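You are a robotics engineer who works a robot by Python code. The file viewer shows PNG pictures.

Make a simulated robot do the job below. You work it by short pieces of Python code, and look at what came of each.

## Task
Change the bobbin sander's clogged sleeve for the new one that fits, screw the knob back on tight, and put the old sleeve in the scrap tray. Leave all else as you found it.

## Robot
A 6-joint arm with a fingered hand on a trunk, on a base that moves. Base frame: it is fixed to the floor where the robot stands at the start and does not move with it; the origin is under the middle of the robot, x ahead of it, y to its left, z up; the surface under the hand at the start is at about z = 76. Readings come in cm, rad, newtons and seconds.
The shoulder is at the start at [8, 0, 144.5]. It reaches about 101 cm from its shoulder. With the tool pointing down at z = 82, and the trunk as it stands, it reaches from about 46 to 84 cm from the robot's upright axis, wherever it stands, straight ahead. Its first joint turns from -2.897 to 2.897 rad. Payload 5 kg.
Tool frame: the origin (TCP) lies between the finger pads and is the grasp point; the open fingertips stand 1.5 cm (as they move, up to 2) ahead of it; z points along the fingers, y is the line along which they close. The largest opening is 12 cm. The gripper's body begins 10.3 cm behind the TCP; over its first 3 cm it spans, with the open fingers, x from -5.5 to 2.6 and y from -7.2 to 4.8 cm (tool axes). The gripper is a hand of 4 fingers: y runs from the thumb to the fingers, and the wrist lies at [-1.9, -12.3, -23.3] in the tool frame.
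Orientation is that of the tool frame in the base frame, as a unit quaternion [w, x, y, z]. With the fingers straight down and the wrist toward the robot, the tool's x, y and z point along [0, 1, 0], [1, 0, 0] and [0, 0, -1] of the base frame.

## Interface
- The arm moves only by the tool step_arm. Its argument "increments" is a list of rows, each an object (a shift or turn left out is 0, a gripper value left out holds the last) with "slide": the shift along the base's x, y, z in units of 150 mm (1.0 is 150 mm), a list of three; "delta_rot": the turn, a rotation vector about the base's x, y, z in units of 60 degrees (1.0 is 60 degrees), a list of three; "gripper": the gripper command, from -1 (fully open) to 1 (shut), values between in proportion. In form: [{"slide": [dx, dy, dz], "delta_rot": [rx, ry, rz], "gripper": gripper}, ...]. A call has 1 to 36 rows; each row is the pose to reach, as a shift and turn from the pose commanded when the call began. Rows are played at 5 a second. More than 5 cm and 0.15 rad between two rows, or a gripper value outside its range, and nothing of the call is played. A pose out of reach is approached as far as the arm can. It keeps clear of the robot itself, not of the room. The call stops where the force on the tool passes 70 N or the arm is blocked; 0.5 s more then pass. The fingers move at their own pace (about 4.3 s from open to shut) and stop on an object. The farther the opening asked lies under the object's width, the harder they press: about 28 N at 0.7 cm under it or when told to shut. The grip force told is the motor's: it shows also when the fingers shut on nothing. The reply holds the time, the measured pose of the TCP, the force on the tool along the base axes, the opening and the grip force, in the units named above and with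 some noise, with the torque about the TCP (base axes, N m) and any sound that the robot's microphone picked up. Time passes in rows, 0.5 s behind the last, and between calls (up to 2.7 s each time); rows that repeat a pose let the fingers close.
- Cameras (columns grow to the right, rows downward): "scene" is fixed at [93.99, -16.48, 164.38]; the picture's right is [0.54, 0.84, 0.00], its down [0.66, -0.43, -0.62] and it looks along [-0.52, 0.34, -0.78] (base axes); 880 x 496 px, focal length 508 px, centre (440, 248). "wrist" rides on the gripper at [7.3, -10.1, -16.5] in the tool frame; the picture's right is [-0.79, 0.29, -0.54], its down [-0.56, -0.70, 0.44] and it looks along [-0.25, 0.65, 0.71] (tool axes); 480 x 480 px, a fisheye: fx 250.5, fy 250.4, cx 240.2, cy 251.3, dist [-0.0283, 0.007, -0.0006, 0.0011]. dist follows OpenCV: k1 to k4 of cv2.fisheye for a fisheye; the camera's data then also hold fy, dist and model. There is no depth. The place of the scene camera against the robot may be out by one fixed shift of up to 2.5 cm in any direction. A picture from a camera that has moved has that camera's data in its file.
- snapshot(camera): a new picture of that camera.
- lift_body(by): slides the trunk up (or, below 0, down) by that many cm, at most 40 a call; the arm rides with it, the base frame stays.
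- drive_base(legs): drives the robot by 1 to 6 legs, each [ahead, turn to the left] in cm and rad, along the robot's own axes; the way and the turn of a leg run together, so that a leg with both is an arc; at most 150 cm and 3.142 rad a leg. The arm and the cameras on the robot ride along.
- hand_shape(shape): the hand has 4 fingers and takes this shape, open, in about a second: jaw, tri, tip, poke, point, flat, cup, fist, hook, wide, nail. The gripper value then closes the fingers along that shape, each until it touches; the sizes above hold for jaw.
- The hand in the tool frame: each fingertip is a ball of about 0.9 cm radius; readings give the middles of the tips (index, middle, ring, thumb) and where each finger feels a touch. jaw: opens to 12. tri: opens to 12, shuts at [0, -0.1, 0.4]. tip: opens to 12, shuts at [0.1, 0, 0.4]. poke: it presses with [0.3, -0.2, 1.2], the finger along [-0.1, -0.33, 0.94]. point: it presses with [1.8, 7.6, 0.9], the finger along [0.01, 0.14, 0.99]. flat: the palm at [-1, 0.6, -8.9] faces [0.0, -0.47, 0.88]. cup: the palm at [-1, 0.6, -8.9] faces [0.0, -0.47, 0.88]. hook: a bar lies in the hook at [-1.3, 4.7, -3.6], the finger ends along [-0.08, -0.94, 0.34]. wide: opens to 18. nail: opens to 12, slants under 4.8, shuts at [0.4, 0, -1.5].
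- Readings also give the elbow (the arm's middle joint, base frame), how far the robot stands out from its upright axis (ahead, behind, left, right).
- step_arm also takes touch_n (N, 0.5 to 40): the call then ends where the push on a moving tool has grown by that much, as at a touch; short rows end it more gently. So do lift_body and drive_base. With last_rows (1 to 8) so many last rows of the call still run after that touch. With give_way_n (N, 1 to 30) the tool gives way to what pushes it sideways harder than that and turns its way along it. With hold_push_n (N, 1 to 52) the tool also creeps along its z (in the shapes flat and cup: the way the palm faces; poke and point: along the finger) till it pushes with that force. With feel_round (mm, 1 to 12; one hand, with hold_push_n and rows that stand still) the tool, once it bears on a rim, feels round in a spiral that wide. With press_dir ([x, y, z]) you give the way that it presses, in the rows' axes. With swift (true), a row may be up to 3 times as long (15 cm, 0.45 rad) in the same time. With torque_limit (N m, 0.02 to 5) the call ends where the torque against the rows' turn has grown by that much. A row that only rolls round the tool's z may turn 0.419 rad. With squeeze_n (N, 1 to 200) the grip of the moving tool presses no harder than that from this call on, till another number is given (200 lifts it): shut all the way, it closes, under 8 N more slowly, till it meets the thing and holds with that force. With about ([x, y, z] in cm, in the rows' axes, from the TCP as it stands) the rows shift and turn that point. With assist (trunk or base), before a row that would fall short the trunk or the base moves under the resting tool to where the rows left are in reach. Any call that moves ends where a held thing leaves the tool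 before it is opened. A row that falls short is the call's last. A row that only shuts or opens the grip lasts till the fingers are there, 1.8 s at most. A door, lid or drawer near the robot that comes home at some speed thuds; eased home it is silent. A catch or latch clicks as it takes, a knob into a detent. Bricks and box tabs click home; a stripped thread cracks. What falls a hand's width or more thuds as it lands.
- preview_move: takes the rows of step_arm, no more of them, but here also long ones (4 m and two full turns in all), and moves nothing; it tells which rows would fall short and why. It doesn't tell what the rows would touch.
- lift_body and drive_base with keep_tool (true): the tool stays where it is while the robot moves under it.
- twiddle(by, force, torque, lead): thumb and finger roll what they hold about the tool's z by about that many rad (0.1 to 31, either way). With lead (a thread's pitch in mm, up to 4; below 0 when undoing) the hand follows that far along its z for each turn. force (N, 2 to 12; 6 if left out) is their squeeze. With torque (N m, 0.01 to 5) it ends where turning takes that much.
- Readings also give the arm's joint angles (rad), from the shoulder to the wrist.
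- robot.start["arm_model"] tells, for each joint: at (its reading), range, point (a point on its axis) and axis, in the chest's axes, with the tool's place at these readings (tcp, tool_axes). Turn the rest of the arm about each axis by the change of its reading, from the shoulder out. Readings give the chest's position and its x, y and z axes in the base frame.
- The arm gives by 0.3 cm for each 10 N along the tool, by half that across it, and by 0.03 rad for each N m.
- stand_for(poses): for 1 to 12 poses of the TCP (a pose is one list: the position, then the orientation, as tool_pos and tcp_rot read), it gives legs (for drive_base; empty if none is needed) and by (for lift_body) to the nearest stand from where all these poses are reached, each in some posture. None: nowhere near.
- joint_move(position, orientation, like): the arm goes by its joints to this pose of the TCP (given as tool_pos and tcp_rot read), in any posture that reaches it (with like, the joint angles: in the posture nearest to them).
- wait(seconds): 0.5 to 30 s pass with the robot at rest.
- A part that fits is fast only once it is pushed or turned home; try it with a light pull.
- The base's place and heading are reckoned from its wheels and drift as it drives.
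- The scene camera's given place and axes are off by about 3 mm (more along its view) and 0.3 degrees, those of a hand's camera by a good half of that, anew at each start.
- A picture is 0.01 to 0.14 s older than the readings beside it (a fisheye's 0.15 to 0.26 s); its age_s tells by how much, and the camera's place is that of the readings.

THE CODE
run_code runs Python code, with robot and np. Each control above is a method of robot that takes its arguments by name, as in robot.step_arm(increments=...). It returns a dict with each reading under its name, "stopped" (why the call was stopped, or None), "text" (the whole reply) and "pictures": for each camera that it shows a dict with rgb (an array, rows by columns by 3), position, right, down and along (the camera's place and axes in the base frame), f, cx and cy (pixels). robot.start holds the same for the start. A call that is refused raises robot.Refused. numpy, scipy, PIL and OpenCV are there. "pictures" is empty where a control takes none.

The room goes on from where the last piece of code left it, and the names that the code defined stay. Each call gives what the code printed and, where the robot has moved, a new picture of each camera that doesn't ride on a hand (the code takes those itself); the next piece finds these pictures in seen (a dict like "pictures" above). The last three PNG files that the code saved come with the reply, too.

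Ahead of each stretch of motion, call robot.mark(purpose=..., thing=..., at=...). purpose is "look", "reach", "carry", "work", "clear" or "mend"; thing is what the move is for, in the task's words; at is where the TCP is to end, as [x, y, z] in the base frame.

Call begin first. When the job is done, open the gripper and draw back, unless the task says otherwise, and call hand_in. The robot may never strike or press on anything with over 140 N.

Request:
begin()

```text
The code runs in /workdir/runs/start0.
time_s: 0.0
tool_pos: [49.34, 51.8, 117.62]
tcp_rot: [0.0, 0.707, 0.707, 0.0]
contact_force: [0.2, -0.4, 0.6]
moment: [-0.01, 0.01, 0.01]
grip_width: 11.96
grasp_force: 0.1
shape: jaw
fingertips: [[0.77, 6.78, 0.5], [-1.47, 6.92, 0.56], [-3.57, 6.89, 0.02], [0.03, -6.88, 0.24]]
joint angles: [-1.044, 0.792, 0.0, 1.6, -0.597, -1.96, 0.689]
elbow: [23.77, 27.15, 118.71]
trunk travel left (down, up): [-72.4, 11.6]
robot x, y, heading: [0.03, 0.06, 0.001]
stands out: [58.5, 29.6, 60.9, 33.8]
chest position: [0.11, -0.02, 144.33]
chest axes: [[1.0, 0.0, -0.0001], [0.0, 1.0, -0.0002], [0.0001, 0.0002, 1.0]]
at 0 s; pictures: scene
```

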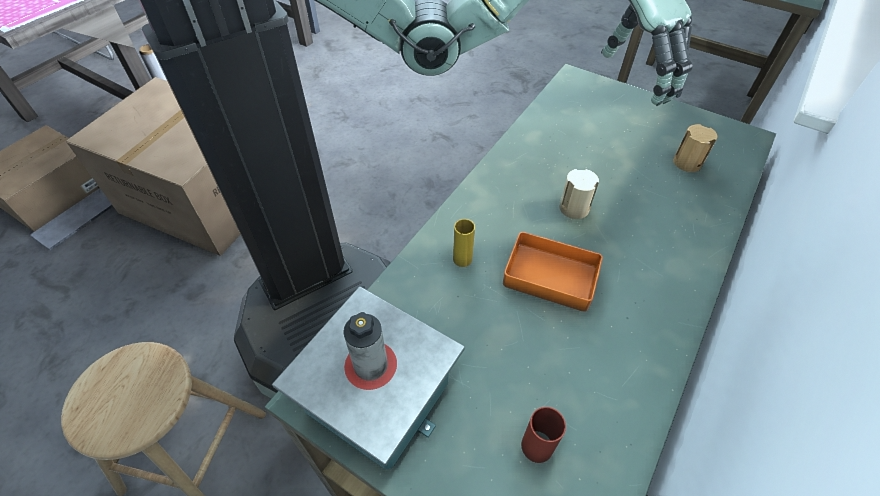

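```python
import numpy as np, cv2
from PIL import Image
print(robot.start.keys())
print(robot.start['arm_model'])
s=robot.snapshot(camera='scene')
P=s['pictures']['scene']
print({k:v for k,v in P.items() if k!='rgb'})
im=Image.fromarray(P['rgb'])
im.crop((260,270,480,480)).resize((1100,1050),Image.BICUBIC).save('a.png')
im.crop((420,110,740,480)).resize((1120,1295),Image.BICUBIC).save('b.png')
w=robot.snapshot(camera='wrist')
W=w['pictures']['wrist']
print({k:v for k,v in W.items() if k!='rgb'})
Image.fromarray(W['rgb']).resize((960,960),Image.BICUBIC).save('c.png')
```

```text
dict_keys(['stopped', 'text', 'time_s', 'tool_pos', 'tcp_rot', 'contact_force', 'moment', 'grip_width', 'grasp_force', 'shape', 'fingertips', 'joint angles', 'elbow', 'trunk travel left (down, up)', 'robot x, y, heading', 'stands out', 'chest position', 'chest axes', 'pictures', 'arm_model'])
{'at': [-1.04406, 0.79203, 0.0, 1.60117, -0.59708, -1.96, 0.68906], 'range': [[-2.86234, 2.86234], [-1.15192, 2.16421], [0.0, 0.0], [0.03491, 2.56563], [-2.86234, 2.86234], [-2.00713, 2.00713], [-3.00197, 3.00197]], 'point': [[7.99, -0.03, 10.51], [7.99, -0.03, 0.01], [12.36, 7.49, -8.57], [23.93, 27.38, -25.83], [29.07, 36.23, -20.49], [36.98, 49.82, -3.55], [41.19, 49.82, -9.14]], 'axis': [[0.0001, 0.0002, -1.0], [0.8644, -0.5027, 0.0], [0.0, 0.0, 0.0], [0.8644, -0.5027, 0.0], [0.342, 0.5881, 0.7329], [0.5077, -0.772, 0.3824], [0.6018, 0.0002, -0.7986]], 'slides': [False, False, False, False, False, False, False], 'tcp': [49.27, 51.77, -26.85], 'tool_axes': [[0.0, 1.0, 0.0002], [1.0, 0.0, 0.0], [0.0, 0.0002, -1.0]]}
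{'position': array([ 93.99, -16.48, 164.38]), 'right': array([0.5425, 0.84  , 0.    ]), 'down': array([ 0.6593, -0.4258, -0.6197]), 'along': array([-0.5206,  0.3362, -0.7848]), 'f': 508.4, 'cx': 440.0, 'cy': 248.0, 'age_s': 0.114}
{'position': array([ 39.2 ,  59.11, 133.96]), 'right': array([ 0.2886, -0.7897,  0.5412]), 'down': array([-0.7009, -0.5593, -0.4425]), 'along': array([ 0.6523, -0.2516, -0.715 ]), 'f': 250.5, 'cx': 240.2, 'cy': 251.3, 'fy': 250.4, 'dist': array([-0.0283,  0.007 , -0.0006,  0.0011]), 'model': 'fisheye', 'age_s': 0.228}
at 0 s; pictures: a.png, b.png, c.png
```

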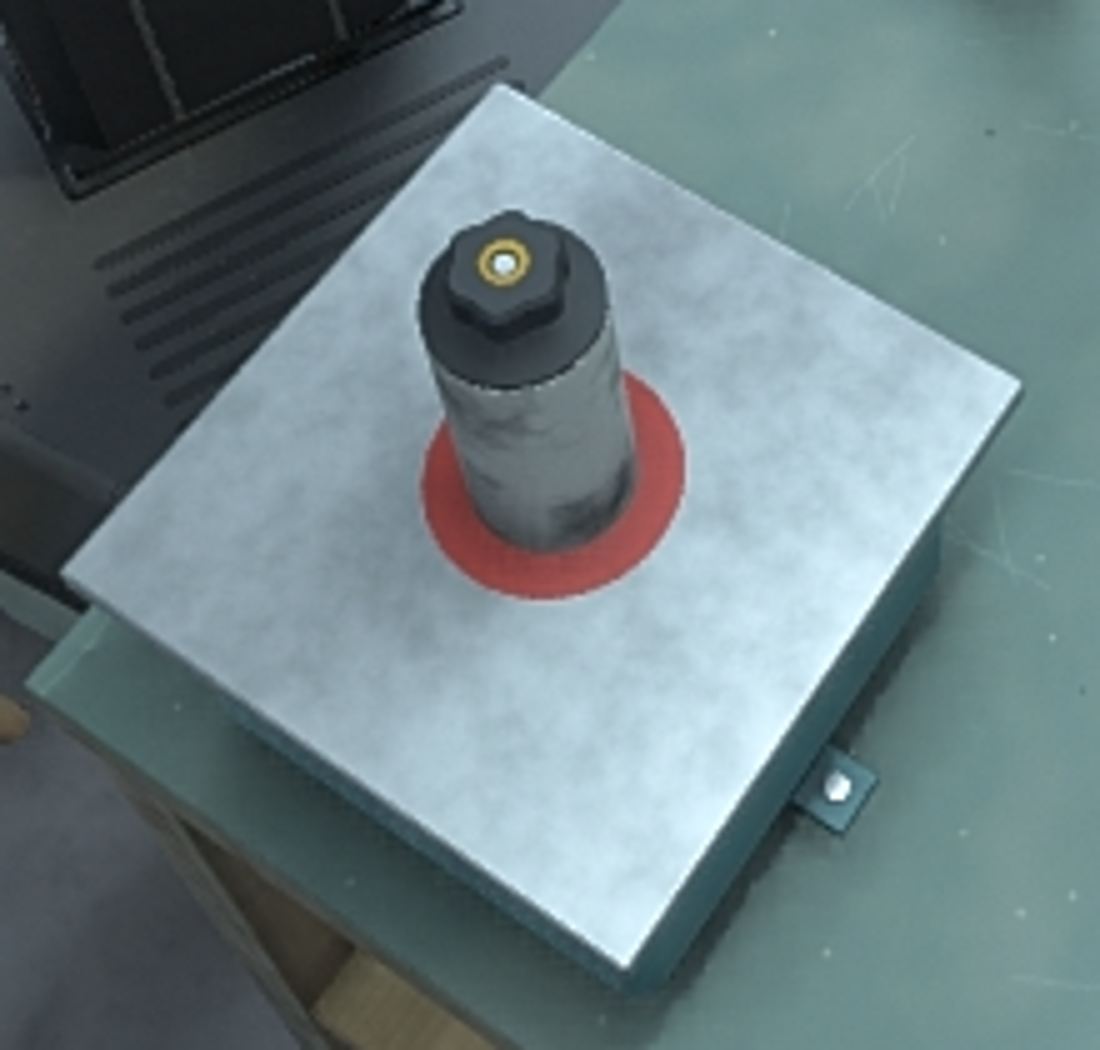

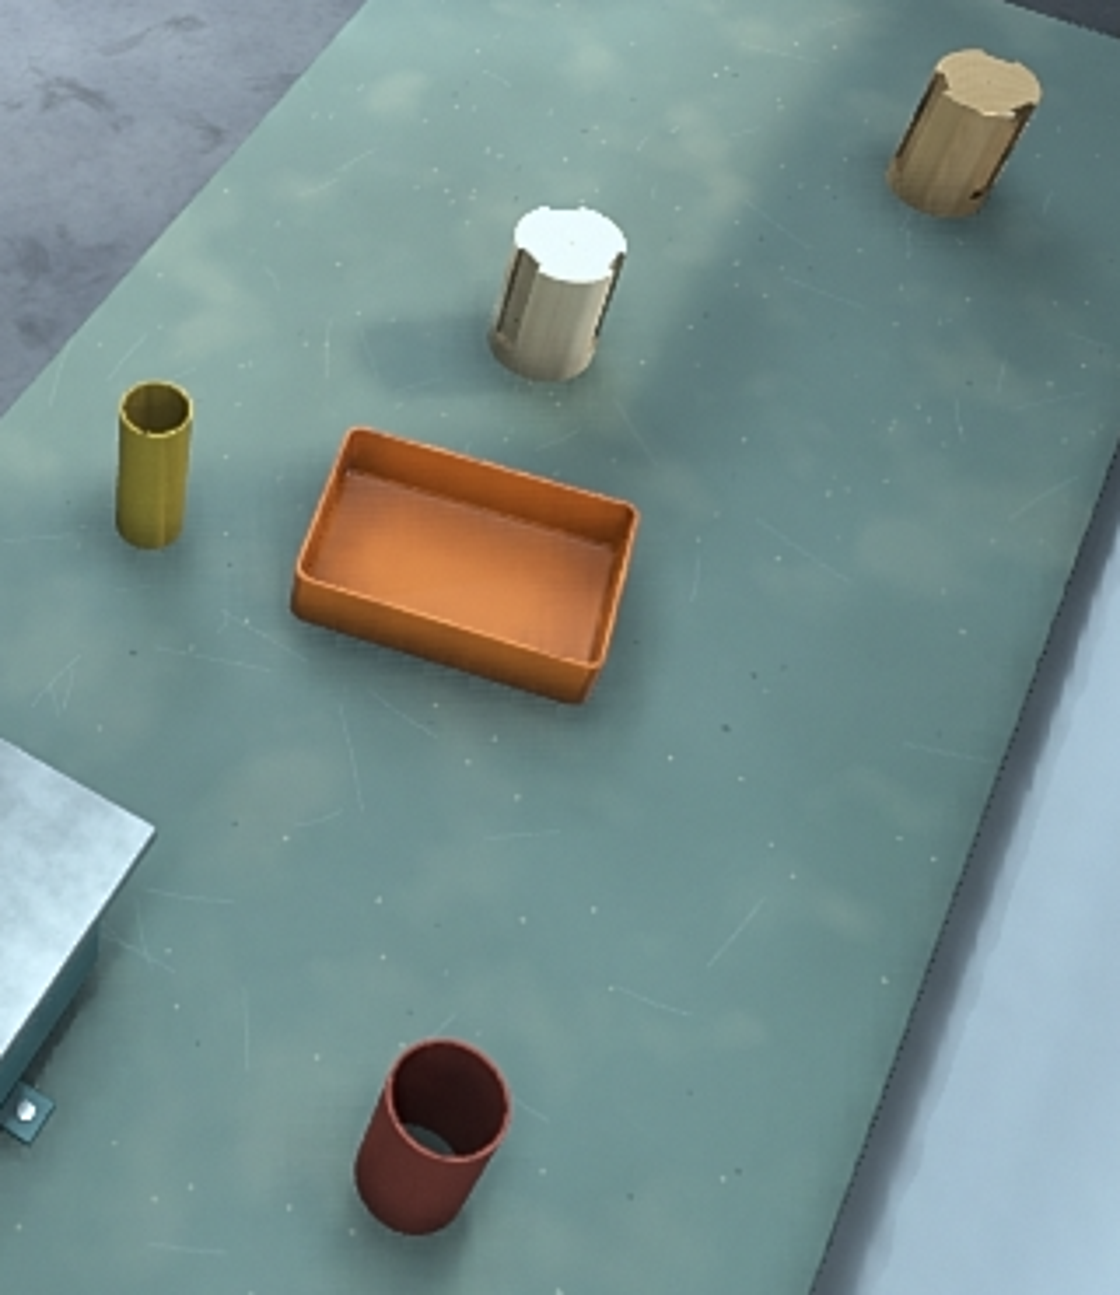

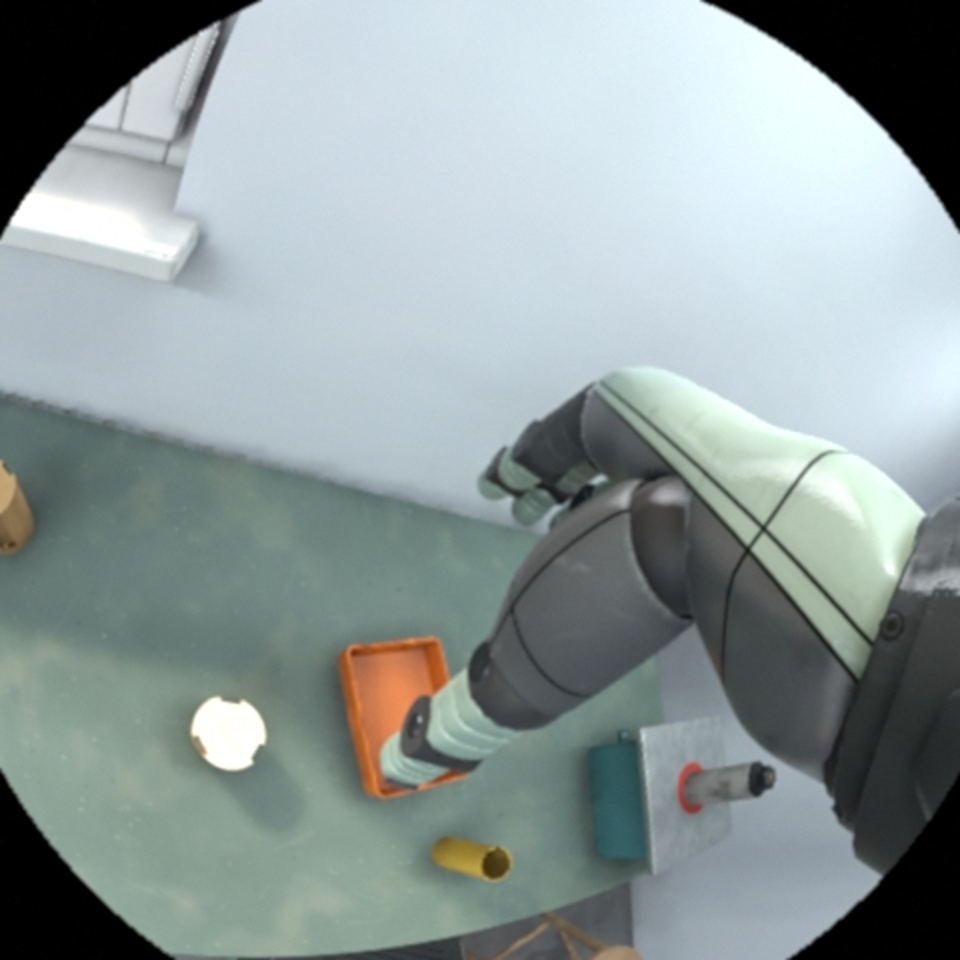

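```python
from scipy.spatial.transform import Rotation as R
from scipy.optimize import least_squares
def ray(P,u,v):
    if P.get('model')=='fisheye':
        K=np.array([[P['f'],0,P['cx']],[0,P['fy'],P['cy']],[0,0,1]])
        x=(u-P['cx'])/P['f']; y=(v-P['cy'])/P['fy']; td=np.hypot(x,y); t=td
        k=P['dist']
        for i in range(20):
            t=td/(1+k[0]*t**2+k[1]*t**4+k[2]*t**6+k[3]*t**8)
        d=np.array([x/td*np.sin(t),y/td*np.sin(t),np.cos(t)])
    else:
        d=np.array([(u-P['cx'])/P['f'],(v-P['cy'])/P['f'],1.])
    D=d[0]*np.array(P['right'])+d[1]*np.array(P['down'])+d[2]*np.array(P['along'])
    return np.array(P['position'],float)+P.get('off',0),D/np.linalg.norm(D)
def proj(P,X):
    X=np.atleast_2d(X)-np.array(P['position'])-P.get('off',0)
    x=X@P['right'];y=X@P['down'];z=X@P['along']
    if P.get('model')=='fisheye':
        r=np.hypot(x,y);t=np.arctan2(r,z);k=P['dist']
        td=t*(1+k[0]*t**2+k[1]*t**4+k[2]*t**6+k[3]*t**8)
        return np.c_[P['cx']+P['f']*td*x/r,P['cy']+P['fy']*td*y/r]
    return np.c_[P['cx']+P['f']*x/z,P['cy']+P['f']*y/z]
def onz(P,u,v,z):
    o,d=ray(P,u,v); return o+d*(z-o[2])/d[2]
def tri(*rays):
    A=np.zeros((3,3));b=np.zeros(3)
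    for o,d in rays:
        M=np.eye(3)-np.outer(d,d);A+=M;b+=M@o
    X=np.linalg.solve(A,b)
    return X,[np.linalg.norm(np.cross(X-o,d)) for o,d in rays]
def crop(P,box,sc,name,pts=None,lines=None,gamma=1.0):
    a=P['rgb']
    if gamma!=1: a=(255*(a/255.)**gamma).astype(np.uint8)
    im=Image.fromarray(a).crop(box).resize((int((box[2]-box[0])*sc),int((box[3]-box[1])*sc)),Image.BICUBIC)
    a=np.array(im)
    step=10 if sc>=5 else 20 if sc>=3 else 50
    for u in range((box[0]//step+1)*step,box[2],step):
        x=int((u+0.5-box[0])*sc); cv2.line(a,(x,0),(x,8),(255,255,0),1); cv2.putText(a,str(u),(x-12,20),0,0.38,(255,255,0),1)
    for v in range((box[1]//step+1)*step,box[3],step):
        y=int((v+0.5-box[1])*sc); cv2.line(a,(0,y),(8,y),(255,255,0),1); cv2.putText(a,str(v),(10,y+4),0,0.38,(255,255,0),1)
    if pts is not None:
        for u,v in pts:
            cv2.circle(a,(int((u+0.5-box[0])*sc),int((v+0.5-box[1])*sc)),1,(0,255,0),-1)
    Image.fromarray(a).save(name)
P0=P;W0=W
crop(W0,(270,340,410,450),8,'a.png')
crop(W0,(150,300,280,460),7,'b.png')
crop(P0,(330,300,410,400),12,'c.png',gamma=0.7)
print(tri(ray(P0,360.4,322.2),ray(W0,384.5,387.3)))
print(tri(ray(P0,464,226.2),ray(W0,247.7,431.5)))
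print(onz(P0,463,259,76),onz(P0,538,447,76))
```

```text
(array([ 58.1170464 ,  -6.08695439, 101.78363247]), [np.float64(0.5326948200782067), np.float64(0.5326948200782095)])
(array([40.40951829, 24.41578716, 85.99971001]), [np.float64(0.4924728487291186), np.float64(0.49247284872912933)])
[40.64450376 23.93264915 76.        ] [80.40127471 12.03338954 76.        ]
at 0 s; pictures: a.png, b.png, c.png
```

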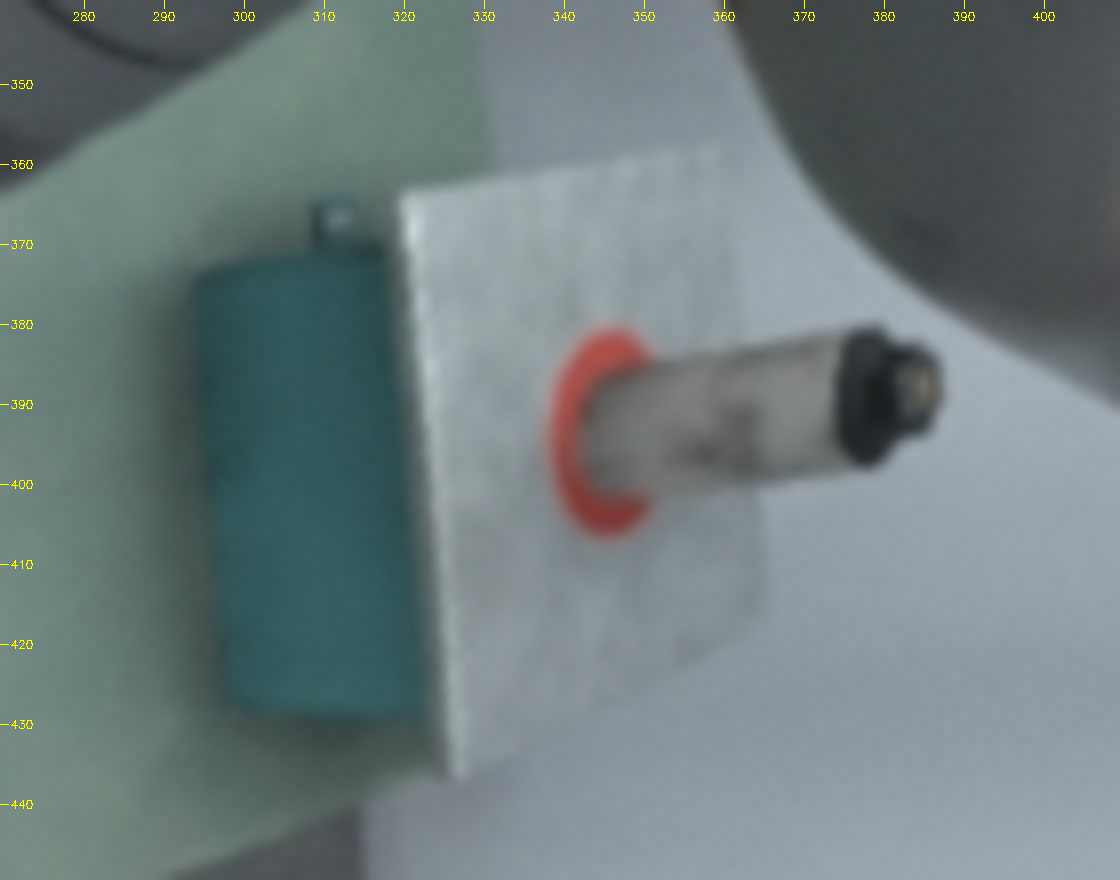

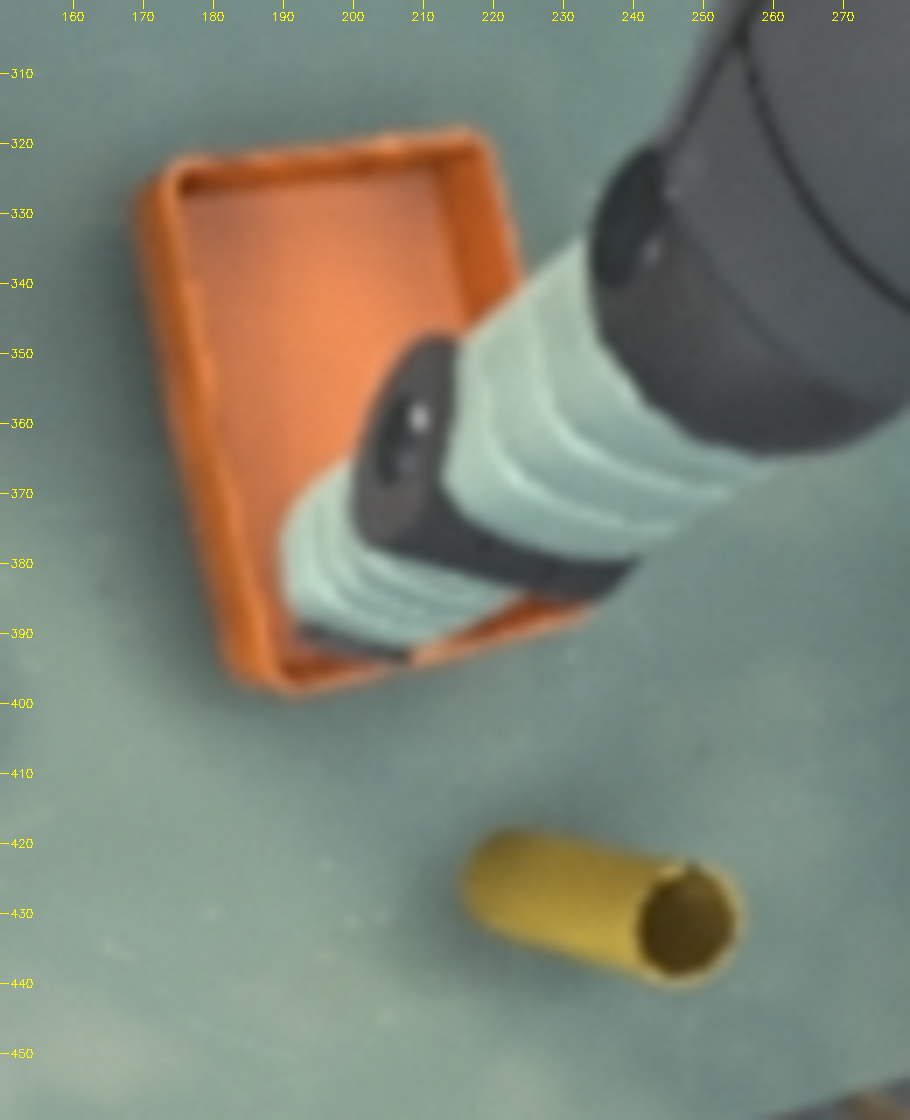

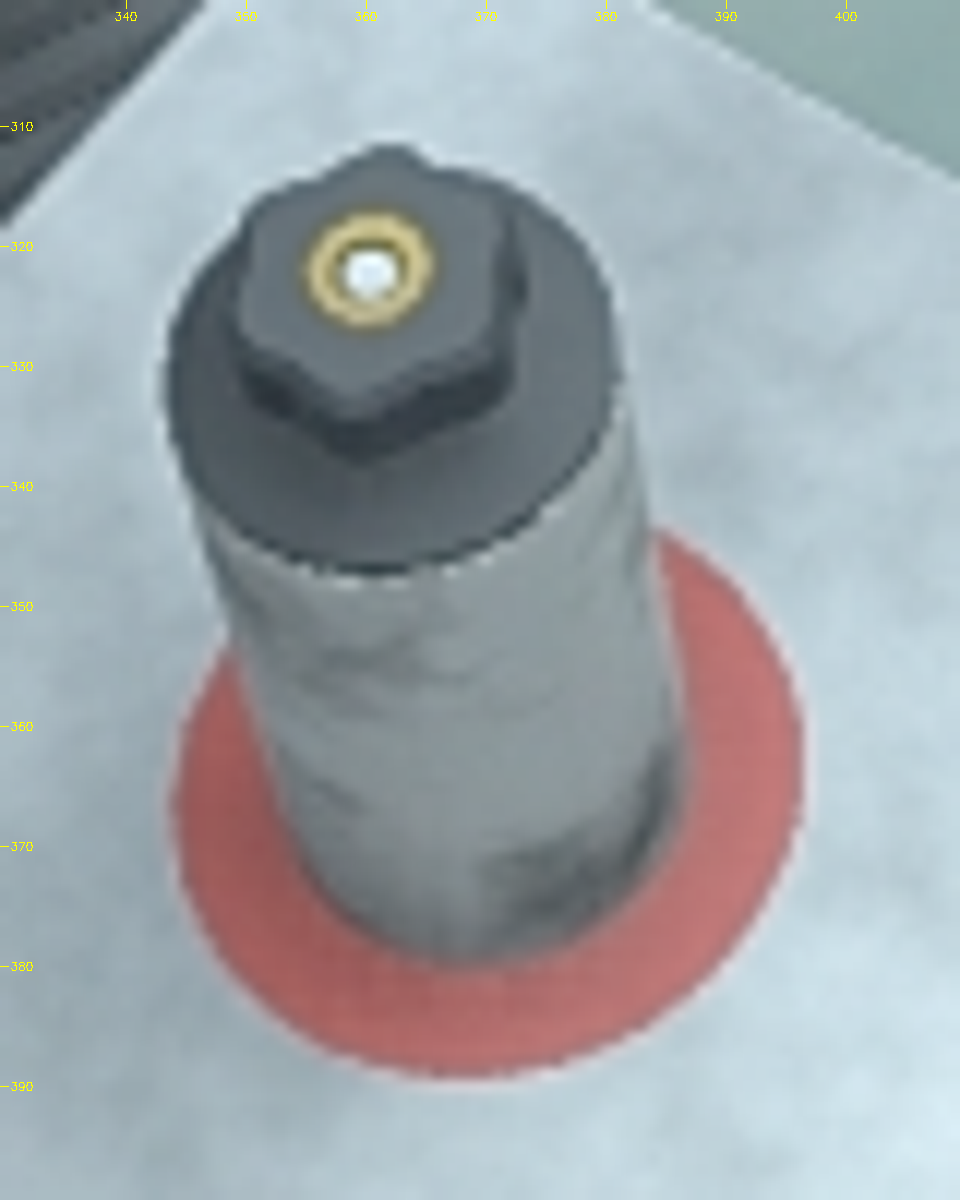

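```python
def snap(cam,n=4):
    L=[robot.snapshot(camera=cam)['pictures'][cam] for i in range(n)]
    P=dict(L[-1]);P['rgb']=np.mean([l['rgb'] for l in L],0).round().astype(np.uint8)
    for k in ('position','right','down','along'): P[k]=np.mean([l[k] for l in L],0)
    return P
def Rq(q): return R.from_quat([q[1],q[2],q[3],q[0]])
def qR(r):
    q=r.as_quat();return [q[3],q[0],q[1],q[2]]
P0=snap('scene');W0=snap('wrist')
st=robot.start
tips=np.array(st['tool_pos'])+Rq(st['tcp_rot']).apply(st['fingertips'])
print(tips,proj(P0,tips))
crop(P0,(590,10,710,120),9,'a.png',pts=proj(P0,tips))
crop(P0,(440,205,620,320),6,'b.png')
crop(P0,(505,395,585,475),12,'c.png',gamma=0.8)
```

```text
[[ 56.12  52.57 117.12]
 [ 56.26  50.33 117.06]
 [ 56.23  48.23 117.6 ]
 [ 42.46  51.83 117.38]] [[677.98491953  88.64148416]
 [668.73927051  94.02529347]
 [660.41644106  95.34185156]
 [612.59132658  48.96249395]]
at 0 s; pictures: a.png, b.png, c.png
```

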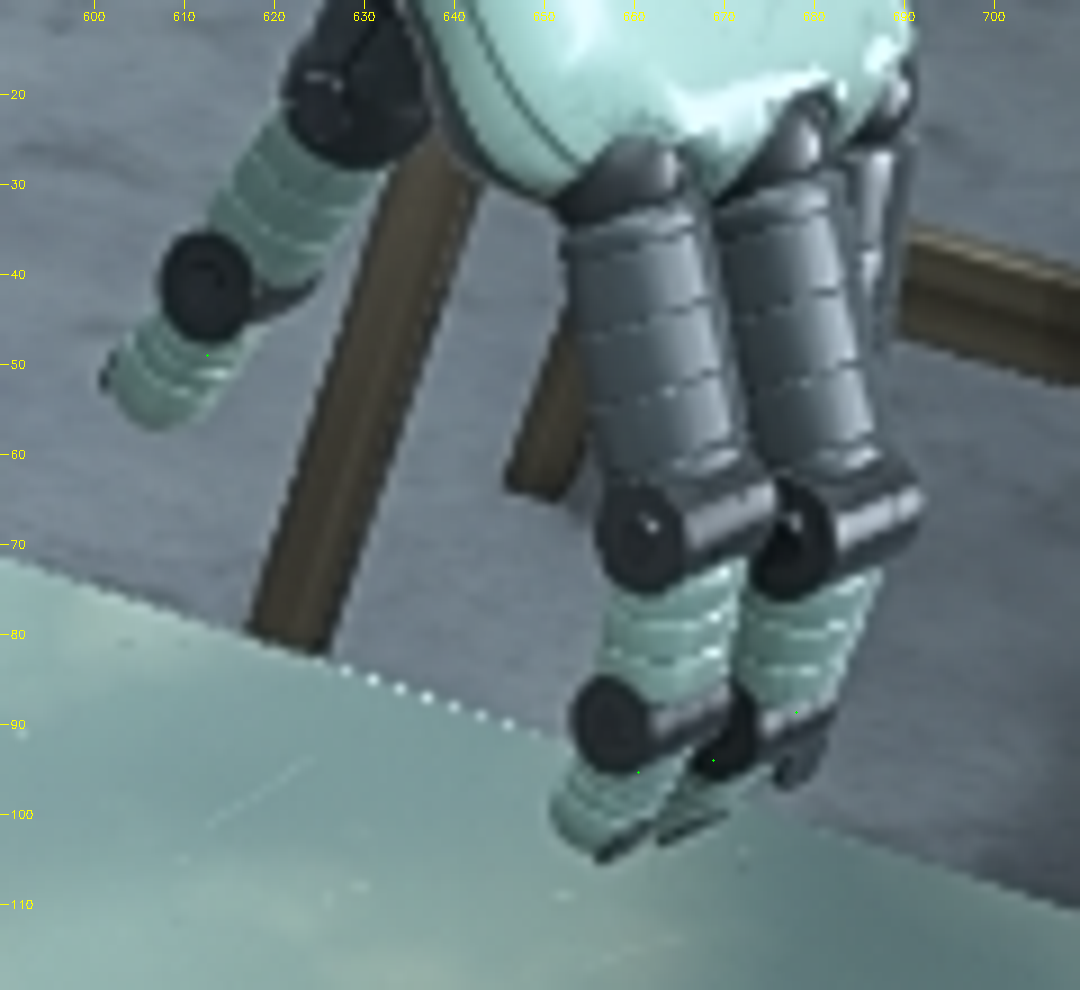

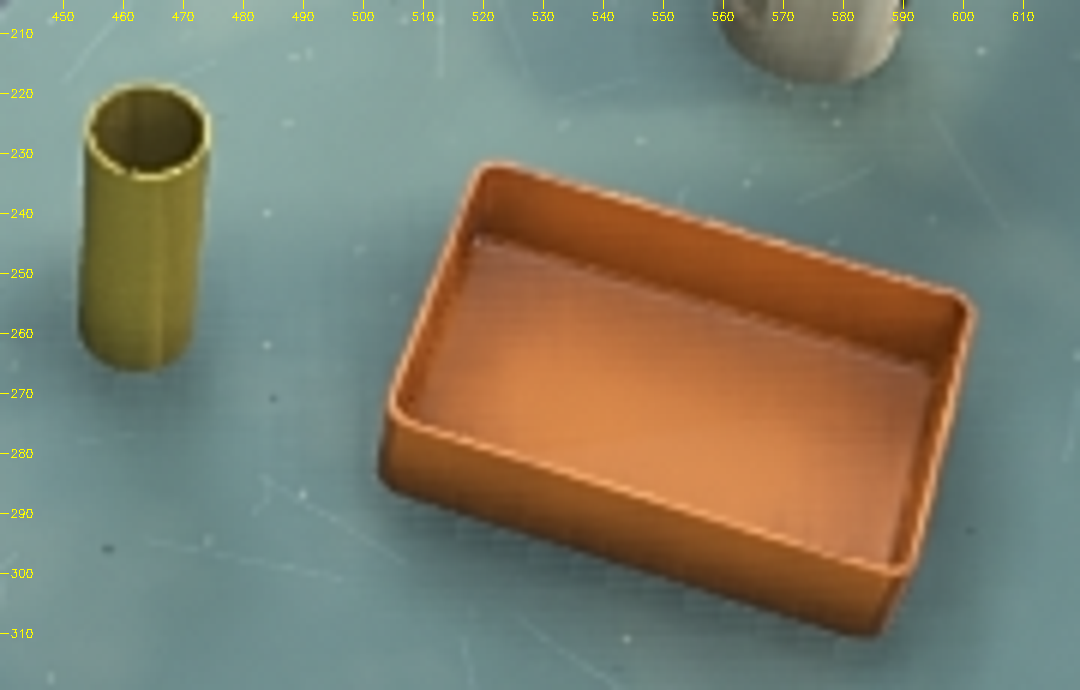

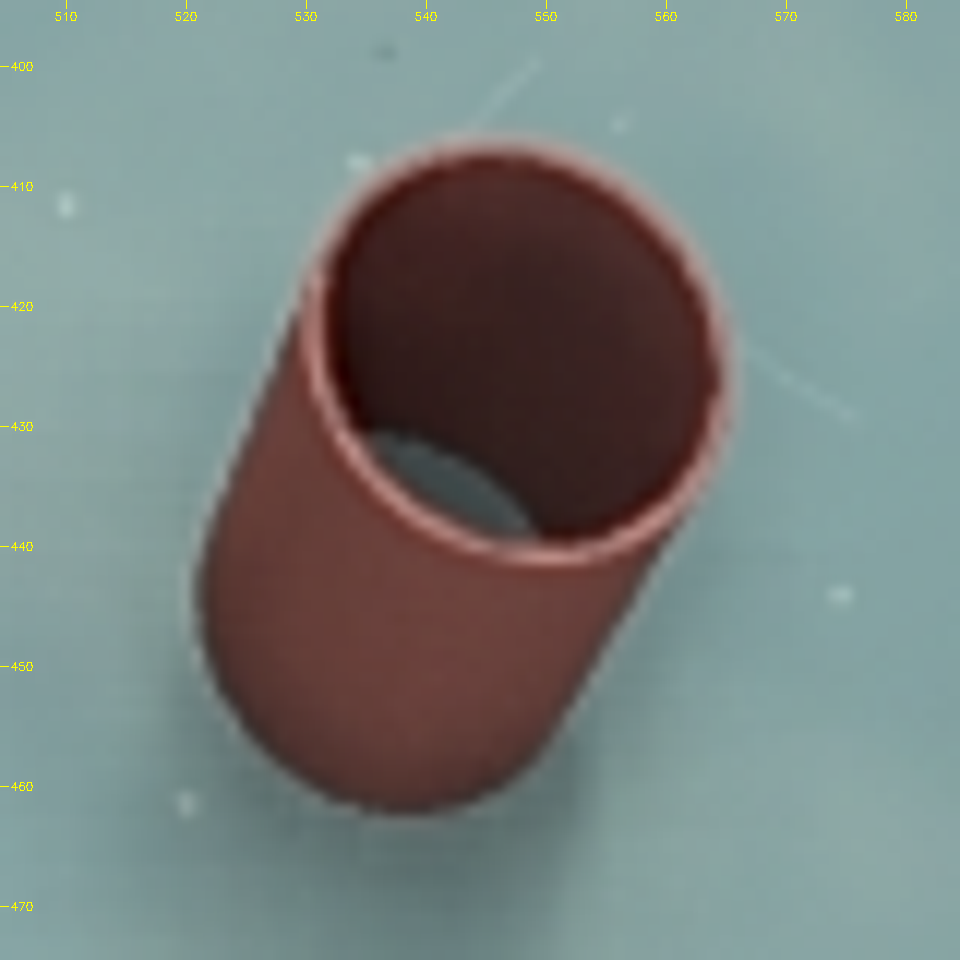

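```python
pairs=[((360.4,322.2),(384.6,388)),((463.8,226),(247.7,431.5)),((463.8,346.3),(319.8,363.2)),((359.6,286.2),(326,437)),((427,427),(312,367)),((600.5,254.5),(174,323.3)),((590.5,299.5),(218.5,318.8)),((582.5,179.5),(114.2,366.5))]
def res(x):
    P=dict(P0,off=x[:3]);r=[]
    for i,(a,b) in enumerate(pairs):
        X=x[3+3*i:6+3*i]
        r+=list(proj(P,X)[0]-a)+list(proj(W0,X)[0]-b)
    r+=list((proj(P,tips[3])[0]-(607.8,51.3))/1.5)+list((proj(P,tips[2])[0]-(656.5,99))/1.5)
    r+=list(x[:3]/1.5)
    return np.array(r)
x0=np.r_[0,0,0,np.concatenate([tri(ray(P0,*a),ray(W0,*b))[0] for a,b in pairs])]
so=least_squares(res,x0);np.set_printoptions(precision=2,suppress=True)
print(so.x.reshape(-1,3),so.fun)
OFF=so.x[:3];P0['off']=OFF
def circ(c,r,n=60):
    t=np.linspace(0,2*np.pi,n,endpoint=False);return np.array(c)+r*np.c_[np.cos(t),np.sin(t),0*t]
def fitc(P,px,z):
    X=np.array([onz(P,u,v,z) for u,v in px])[:,:2]
    s=least_squares(lambda p:np.linalg.norm(X-p[:2],axis=1)-p[2],np.r_[X.mean(0),2]);return s.x
redtop=[(545,405.5),(529.7,421),(550,441.7),(566,426),(560,412.2),(535,435.5)]
redbot=[(520.7,445),(525,455.7),(538,462.3),(549.5,457),(531,460.6)]
for z in (84,85,86,87): print('redtop',z,fitc(P0,redtop,z))
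for z in (75,76,77): print('redbot',z,fitc(P0,redbot,z))
print('yel',fitc(P0,[(453.5,226),(474.5,226.5),(464,218),(464.5,234.5)],86))
disc=[(343.3,331),(361,347.4),(381.3,329),(377,318.3),(348,343),(375,341.8),(346,322.5)]
for z in (98,99,100):print('disc',z,fitc(P0,disc,z))
ring=[(343.7,367),(368,389.3),(396.6,363),(385,343.7),(350.5,382.3),(388,381.5)]
for z in (87,88,89,90):print('ring',z,fitc(P0,ring,z),fitc(P0,[(353.5,370),(369,380),(386.8,364),(382,374.5),(360,377.7)],z))
```

```text
[[ -0.27   1.97  -0.45]
 [ 57.88  -4.48 102.34]
 [ 40.69  25.46  87.07]
 [ 63.35   9.78  89.09]
 [ 43.53   0.95  88.96]
 [ 67.45  -0.16  76.7 ]
 [ 58.04  48.26  80.63]
 [ 65.    38.77  80.69]
 [ 42.45  56.01  85.31]] [ 0.04  0.03  0.06  0.09  0.29  0.19  0.12  0.4   0.37  0.17  0.27  0.68
  0.12  0.09  0.12  0.23  0.17  0.08  0.15  0.37  1.    0.16  0.17  1.16
  0.56  0.09  0.14  0.76  0.    0.    0.    0.   -1.22 -0.42 -1.81 -0.71
 -0.18  1.31 -0.3 ]
redtop 84 [79.44 14.88  2.85]
redtop 85 [79.62 14.51  2.82]
redtop 86 [79.8  14.15  2.78]
redtop 87 [79.98 13.78  2.75]
redbot 75 [79.76 14.1   2.69]
redbot 76 [79.91 13.77  2.66]
redbot 77 [80.07 13.45  2.63]
yel [39.92 26.01  2.16]
disc 98 [56.66 -4.14  2.8 ]
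disc 99 [57.22 -4.3   2.76]
disc 100 [57.79 -4.46  2.72]
ring 87 [56.81 -4.23  4.29] [56.76 -4.27  2.77]
ring 88 [57.29 -4.36  4.23] [57.24 -4.4   2.73]
ring 89 [57.77 -4.5   4.18] [57.72 -4.54  2.7 ]
ring 90 [58.25 -4.63  4.12] [58.2  -4.67  2.66]
at 0 s; pictures: none, as the robot has not moved
```

```python
R0=Rq([0,0.70710678,0.70710678,0])
def RY(deg): return R.from_euler('z',deg,degrees=True)*R0
am=robot.start['arm_model']
def fk(q,chest=np.array([0.11,-0.02,144.33])):
    T=np.eye(4)
    for i in range(7):
        a=np.array(am['axis'][i])
        if np.linalg.norm(a)<0.5: continue
        p=np.array(am['point'][i]);r=R.from_rotvec(a/np.linalg.norm(a)*(q[i]-am['at'][i])).as_matrix()
        M=np.eye(4);M[:3,:3]=r;M[:3,3]=p-r@p;T=T@M
    return T[:3,:3]@am['tcp']+T[:3,3]+chest,R.from_matrix(T[:3,:3]@np.array(am['tool_axes']).T)
def ik(p,r,q0=None,dz=0):
    q0=np.array(am['at'] if q0 is None else q0)
    def f(q):
        a,b=fk(q);return np.r_[a+[0,0,dz]-p,30*(b*r.inv()).as_rotvec(),q[2]]
    s=least_squares(f,q0);return s.x,round(s.cost,3)
for name,p in [('knob',[57.8,-4.5,101.5]),('high',[57.8,-4.5,115]),('red',[80,13.8,84]),('redhigh',[80,13.8,112]),('tray',[54,38,85]),('plate',[58,4,91])]:
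    for yaw in (-90,-60,-30,0,30,60,90):
        print(name,yaw,*ik(np.array(p),RY(yaw),[0,0.8,0,1.6,0,-1.9,0.7]))
```

```text
knob -90 [-0.16  0.38 -0.    1.82 -0.79 -2.15  1.27] 0.0
knob -60 [-0.12  0.25 -0.    2.02 -0.63 -1.91  0.84] 0.0
knob -30 [-0.    0.16 -0.    2.15 -0.31 -1.72  0.38] 0.0
knob 0 [ 0.17  0.16  0.    2.15  0.1  -1.67 -0.13] 0.0
knob 30 [ 0.3   0.24 -0.    2.03  0.47 -1.78 -0.61] 0.0
knob 60 [ 0.34  0.37 -0.    1.83  0.7  -1.97 -1.03] 0.0
knob 90 [ 0.31  0.51 -0.    1.6   0.77 -2.18 -1.45] 0.0
high -90 [-0.16  0.59  0.    1.95 -1.01 -2.36  0.93] 0.0
high -60 [-0.12  0.49  0.    2.15 -0.76 -2.2   0.57] 0.0
high -30 [-0.    0.43 -0.    2.28 -0.36 -2.11  0.24] 0.0
high 0 [ 0.17  0.43  0.    2.29  0.12 -2.08 -0.08] 0.0
high 30 [ 0.3   0.49  0.    2.16  0.54 -2.11 -0.41] 0.0
high 60 [ 0.34  0.58  0.    1.96  0.83 -2.21 -0.77] 0.0
high 90 [ 0.31  0.69  0.    1.73  0.97 -2.38 -1.14] 0.0
red -90 [-0.35  1.    0.    0.21 -0.6  -1.35  2.07] 20.459
red -60 [-0.35  0.97  0.    0.21 -0.7  -1.12  1.69] 2.129
red -30 [-0.29  0.73 -0.    0.68 -0.55 -1.01  1.02] 0.0
red 0 [-0.2   0.63 -0.    0.86 -0.16 -0.86  0.26] 0.0
red 30 [-0.1   0.71 -0.    0.72  0.34 -0.86 -0.57] 0.0
red 60 [-0.04  0.97 -0.    0.21  0.69 -0.9  -1.37] 1.162
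red 90 [-0.03  1.    0.    0.21  0.68 -1.15 -1.8 ] 17.147
redhigh -90 [-0.36  1.36 -0.    0.21 -0.61 -1.78  1.87] 0.004
redhigh -60 [-0.35  0.97  0.    1.03 -0.66 -1.82  1.17] 0.0
redhigh -30 [-0.29  0.83  0.    1.33 -0.46 -1.67  0.66] 0.0
redhigh 0 [-0.2   0.78 -0.    1.44 -0.12 -1.58  0.16] 0.0
redhigh 30 [-0.1   0.82 -0.    1.36  0.25 -1.57 -0.35] 0.0
redhigh 60 [-0.03  0.95  0.    1.08  0.54 -1.64 -0.87] 0.0
redhigh 90 [-0.02  1.23 -0.    0.48  0.65 -1.67 -1.47] 0.0
tray -90 [-0.85  0.98  0.    0.21 -0.41 -1.68  2.48] 0.191
tray -60 [-0.9   0.64  0.    0.88 -0.61 -1.75  1.9 ] 0.0
tray -30 [-0.89  0.43 -0.    1.24 -0.64 -1.55  1.39] 0.0
tray 0 [-0.82  0.29  0.    1.46 -0.47 -1.3   0.85] 0.0
tray 30 [-0.7   0.23 -0.    1.53 -0.11 -1.13  0.19] 0.0
tray 60 [-0.57  0.28 -0.    1.46  0.31 -1.17 -0.52] 0.0
tray 90 [-0.49  0.42  0.    1.25  0.57 -1.37 -1.11] 0.0
plate -90 [-0.33  0.34 -0.    1.55 -0.69 -2.02  1.63] 0.0
plate -60 [-0.32  0.19  0.    1.77 -0.64 -1.76  1.17] 0.0
plate -30 [-0.22  0.07  0.    1.92 -0.42 -1.49  0.67] 0.0
plate 0 [-0.06  0.03  0.    1.97 -0.03 -1.35  0.05] 0.0
plate 30 [ 0.09  0.1   0.    1.89  0.36 -1.44 -0.56] 0.0
plate 60 [ 0.17  0.23 -0.    1.71  0.6  -1.66 -1.07] 0.0
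plate 90 [ 0.16  0.38 -0.    1.48  0.68 -1.9  -1.51] 0.0
at 0 s; pictures: none, as the robot has not moved
```

```python
from scipy.interpolate import CubicSpline, PchipInterpolator
S={'p':np.array(robot.start['tool_pos'],float),'r':R0,'last':robot.start}
def show(r):
    t=r['text']
    print('\n'.join(l for l in t.split('\n') if not l.startswith(('chest','stands out','elbow','robot x'))))
def G(w): return float(np.clip(1-w/6,-1,1))
def mkrows(pts,rot=None,w=None,step=4.0,hold=0,ease=True,nmin=2):
    pts=np.vstack([S['p']]+[np.array(p,float) for p in pts])
    d=np.r_[0,np.cumsum(np.linalg.norm(np.diff(pts,axis=0),axis=1)+1e-6)]
    cs=PchipInterpolator(d,pts)
    u=np.linspace(0,d[-1],400);C=cs(u);L=np.r_[0,np.cumsum(np.linalg.norm(np.diff(C,axis=0),axis=1)+1e-9)]
    rv=np.zeros(3) if rot is None else (rot*S['r'].inv()).as_rotvec()
    k=1.35 if ease else 1
    n=max(nmin,int(np.ceil(k*L[-1]/step)),int(np.ceil(k*np.linalg.norm(rv)/0.13)))
    t=np.arange(1,n+1)/n
    if ease:
        a=0.25;v=1/(1-a)
        t=np.where(t<a,v*t*t/(2*a),np.where(t>1-a,1-v*(1-t)**2/(2*a),v*(t-a/2)))
    rows=[]
    for s in t:
        p=cs(np.interp(s*L[-1],L,u))
        row={'slide':[float(x) for x in (p-S['p'])/15],'delta_rot':[float(x) for x in rv*s/(np.pi/3)]}
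        if w is not None: row['gripper']=G(w)
        rows.append(row)
    return rows+[rows[-1]]*hold
def sync(r):
    S['p']=np.array(r['tool_pos'],float);S['r']=Rq(r['tcp_rot']);S['last']=r
def go(pts,rot=None,w=None,step=4.0,hold=0,ease=True,nmin=2,quiet=False,**kw):
    rows=mkrows(pts,rot,w,step,hold,ease,nmin)
    r=robot.step_arm(increments=rows,**kw)
    S['last']=r
    if r['stopped'] or 'hold_push_n' in kw or 'give_way_n' in kw: sync(r)
    else:
        S['p']=np.array(pts[-1],float)
        if rot is not None:S['r']=rot
    if not quiet: show(r)
    return r
path=[[56,25,111],[57.8,-4.5,107.5]]
pv=robot.preview_move(increments=mkrows(path,w=6));print(pv['text'])
```

```text
every row is in reach
fingertips at the last pose, as now bent (base frame): [[64.5, -3.7, 107.1], [64.6, -5.9, 107.0], [64.6, -8.1, 107.5], [50.8, -4.5, 107.3]]
at 0 s; pictures: scene
```

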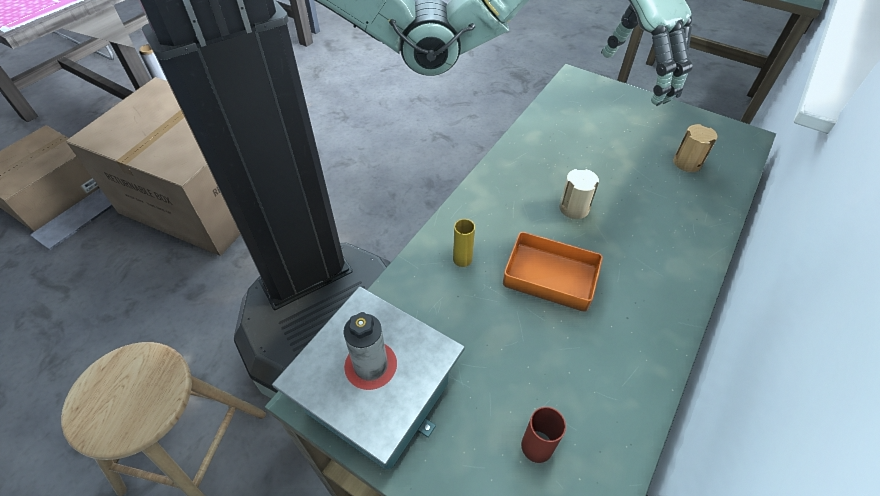

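```python
robot.mark(purpose='reach',thing='knob',at=[57.8,-4.5,102.1])
r=robot.hand_shape(shape='tip')
r=go(path,w=6)
W1=snap('wrist');P1=snap('scene');P1['off']=OFF;r1=r
def tipsof(r): return np.array(r['tool_pos'])+Rq(r['tcp_rot']).apply(r['fingertips'])
crop(W1,(0,0,480,480),2,'a.png')
mod=np.vstack([circ([57.8,-4.5,100],2.72),circ([57.8,-4.5,89],4.18),circ([57.8,-4.5,102.3],.7,12),tipsof(r)])
c=proj(W1,[57.8,-4.5,100])[0].astype(int)
crop(W1,(c[0]-70,c[1]-80,c[0]+70,c[1]+60),7,'b.png',pts=proj(W1,mod),gamma=0.7)
crop(P1,(310,260,420,400),8,'c.png',pts=proj(P1,mod),gamma=0.8)
```

```text
time_s: 5.3
tool_pos: [57.86, -4.42, 107.42]
tcp_rot: [-0.001, 0.706, 0.708, 0.001]
contact_force: [0.3, -0.8, -0.5]
moment: [-0.02, -0.01, 0.02]
grip_width: 5.88
grasp_force: 0.0
shape: tip
fingertips: [[0.0, 3.94, 0.51], [-1.18, -0.42, -5.68], [-3.32, -0.8, -6.6], [-0.06, -4.02, 0.43]]
joint angles: [0.169, 0.264, 0.0, 2.225, 0.106, -1.848, -0.106]
joints allow a turn about the tool's z of: [0.873, -0.698]
trunk travel left (down, up): [-72.4, 11.6]
at 5 s; pictures: scene, a.png, b.png, c.png
```

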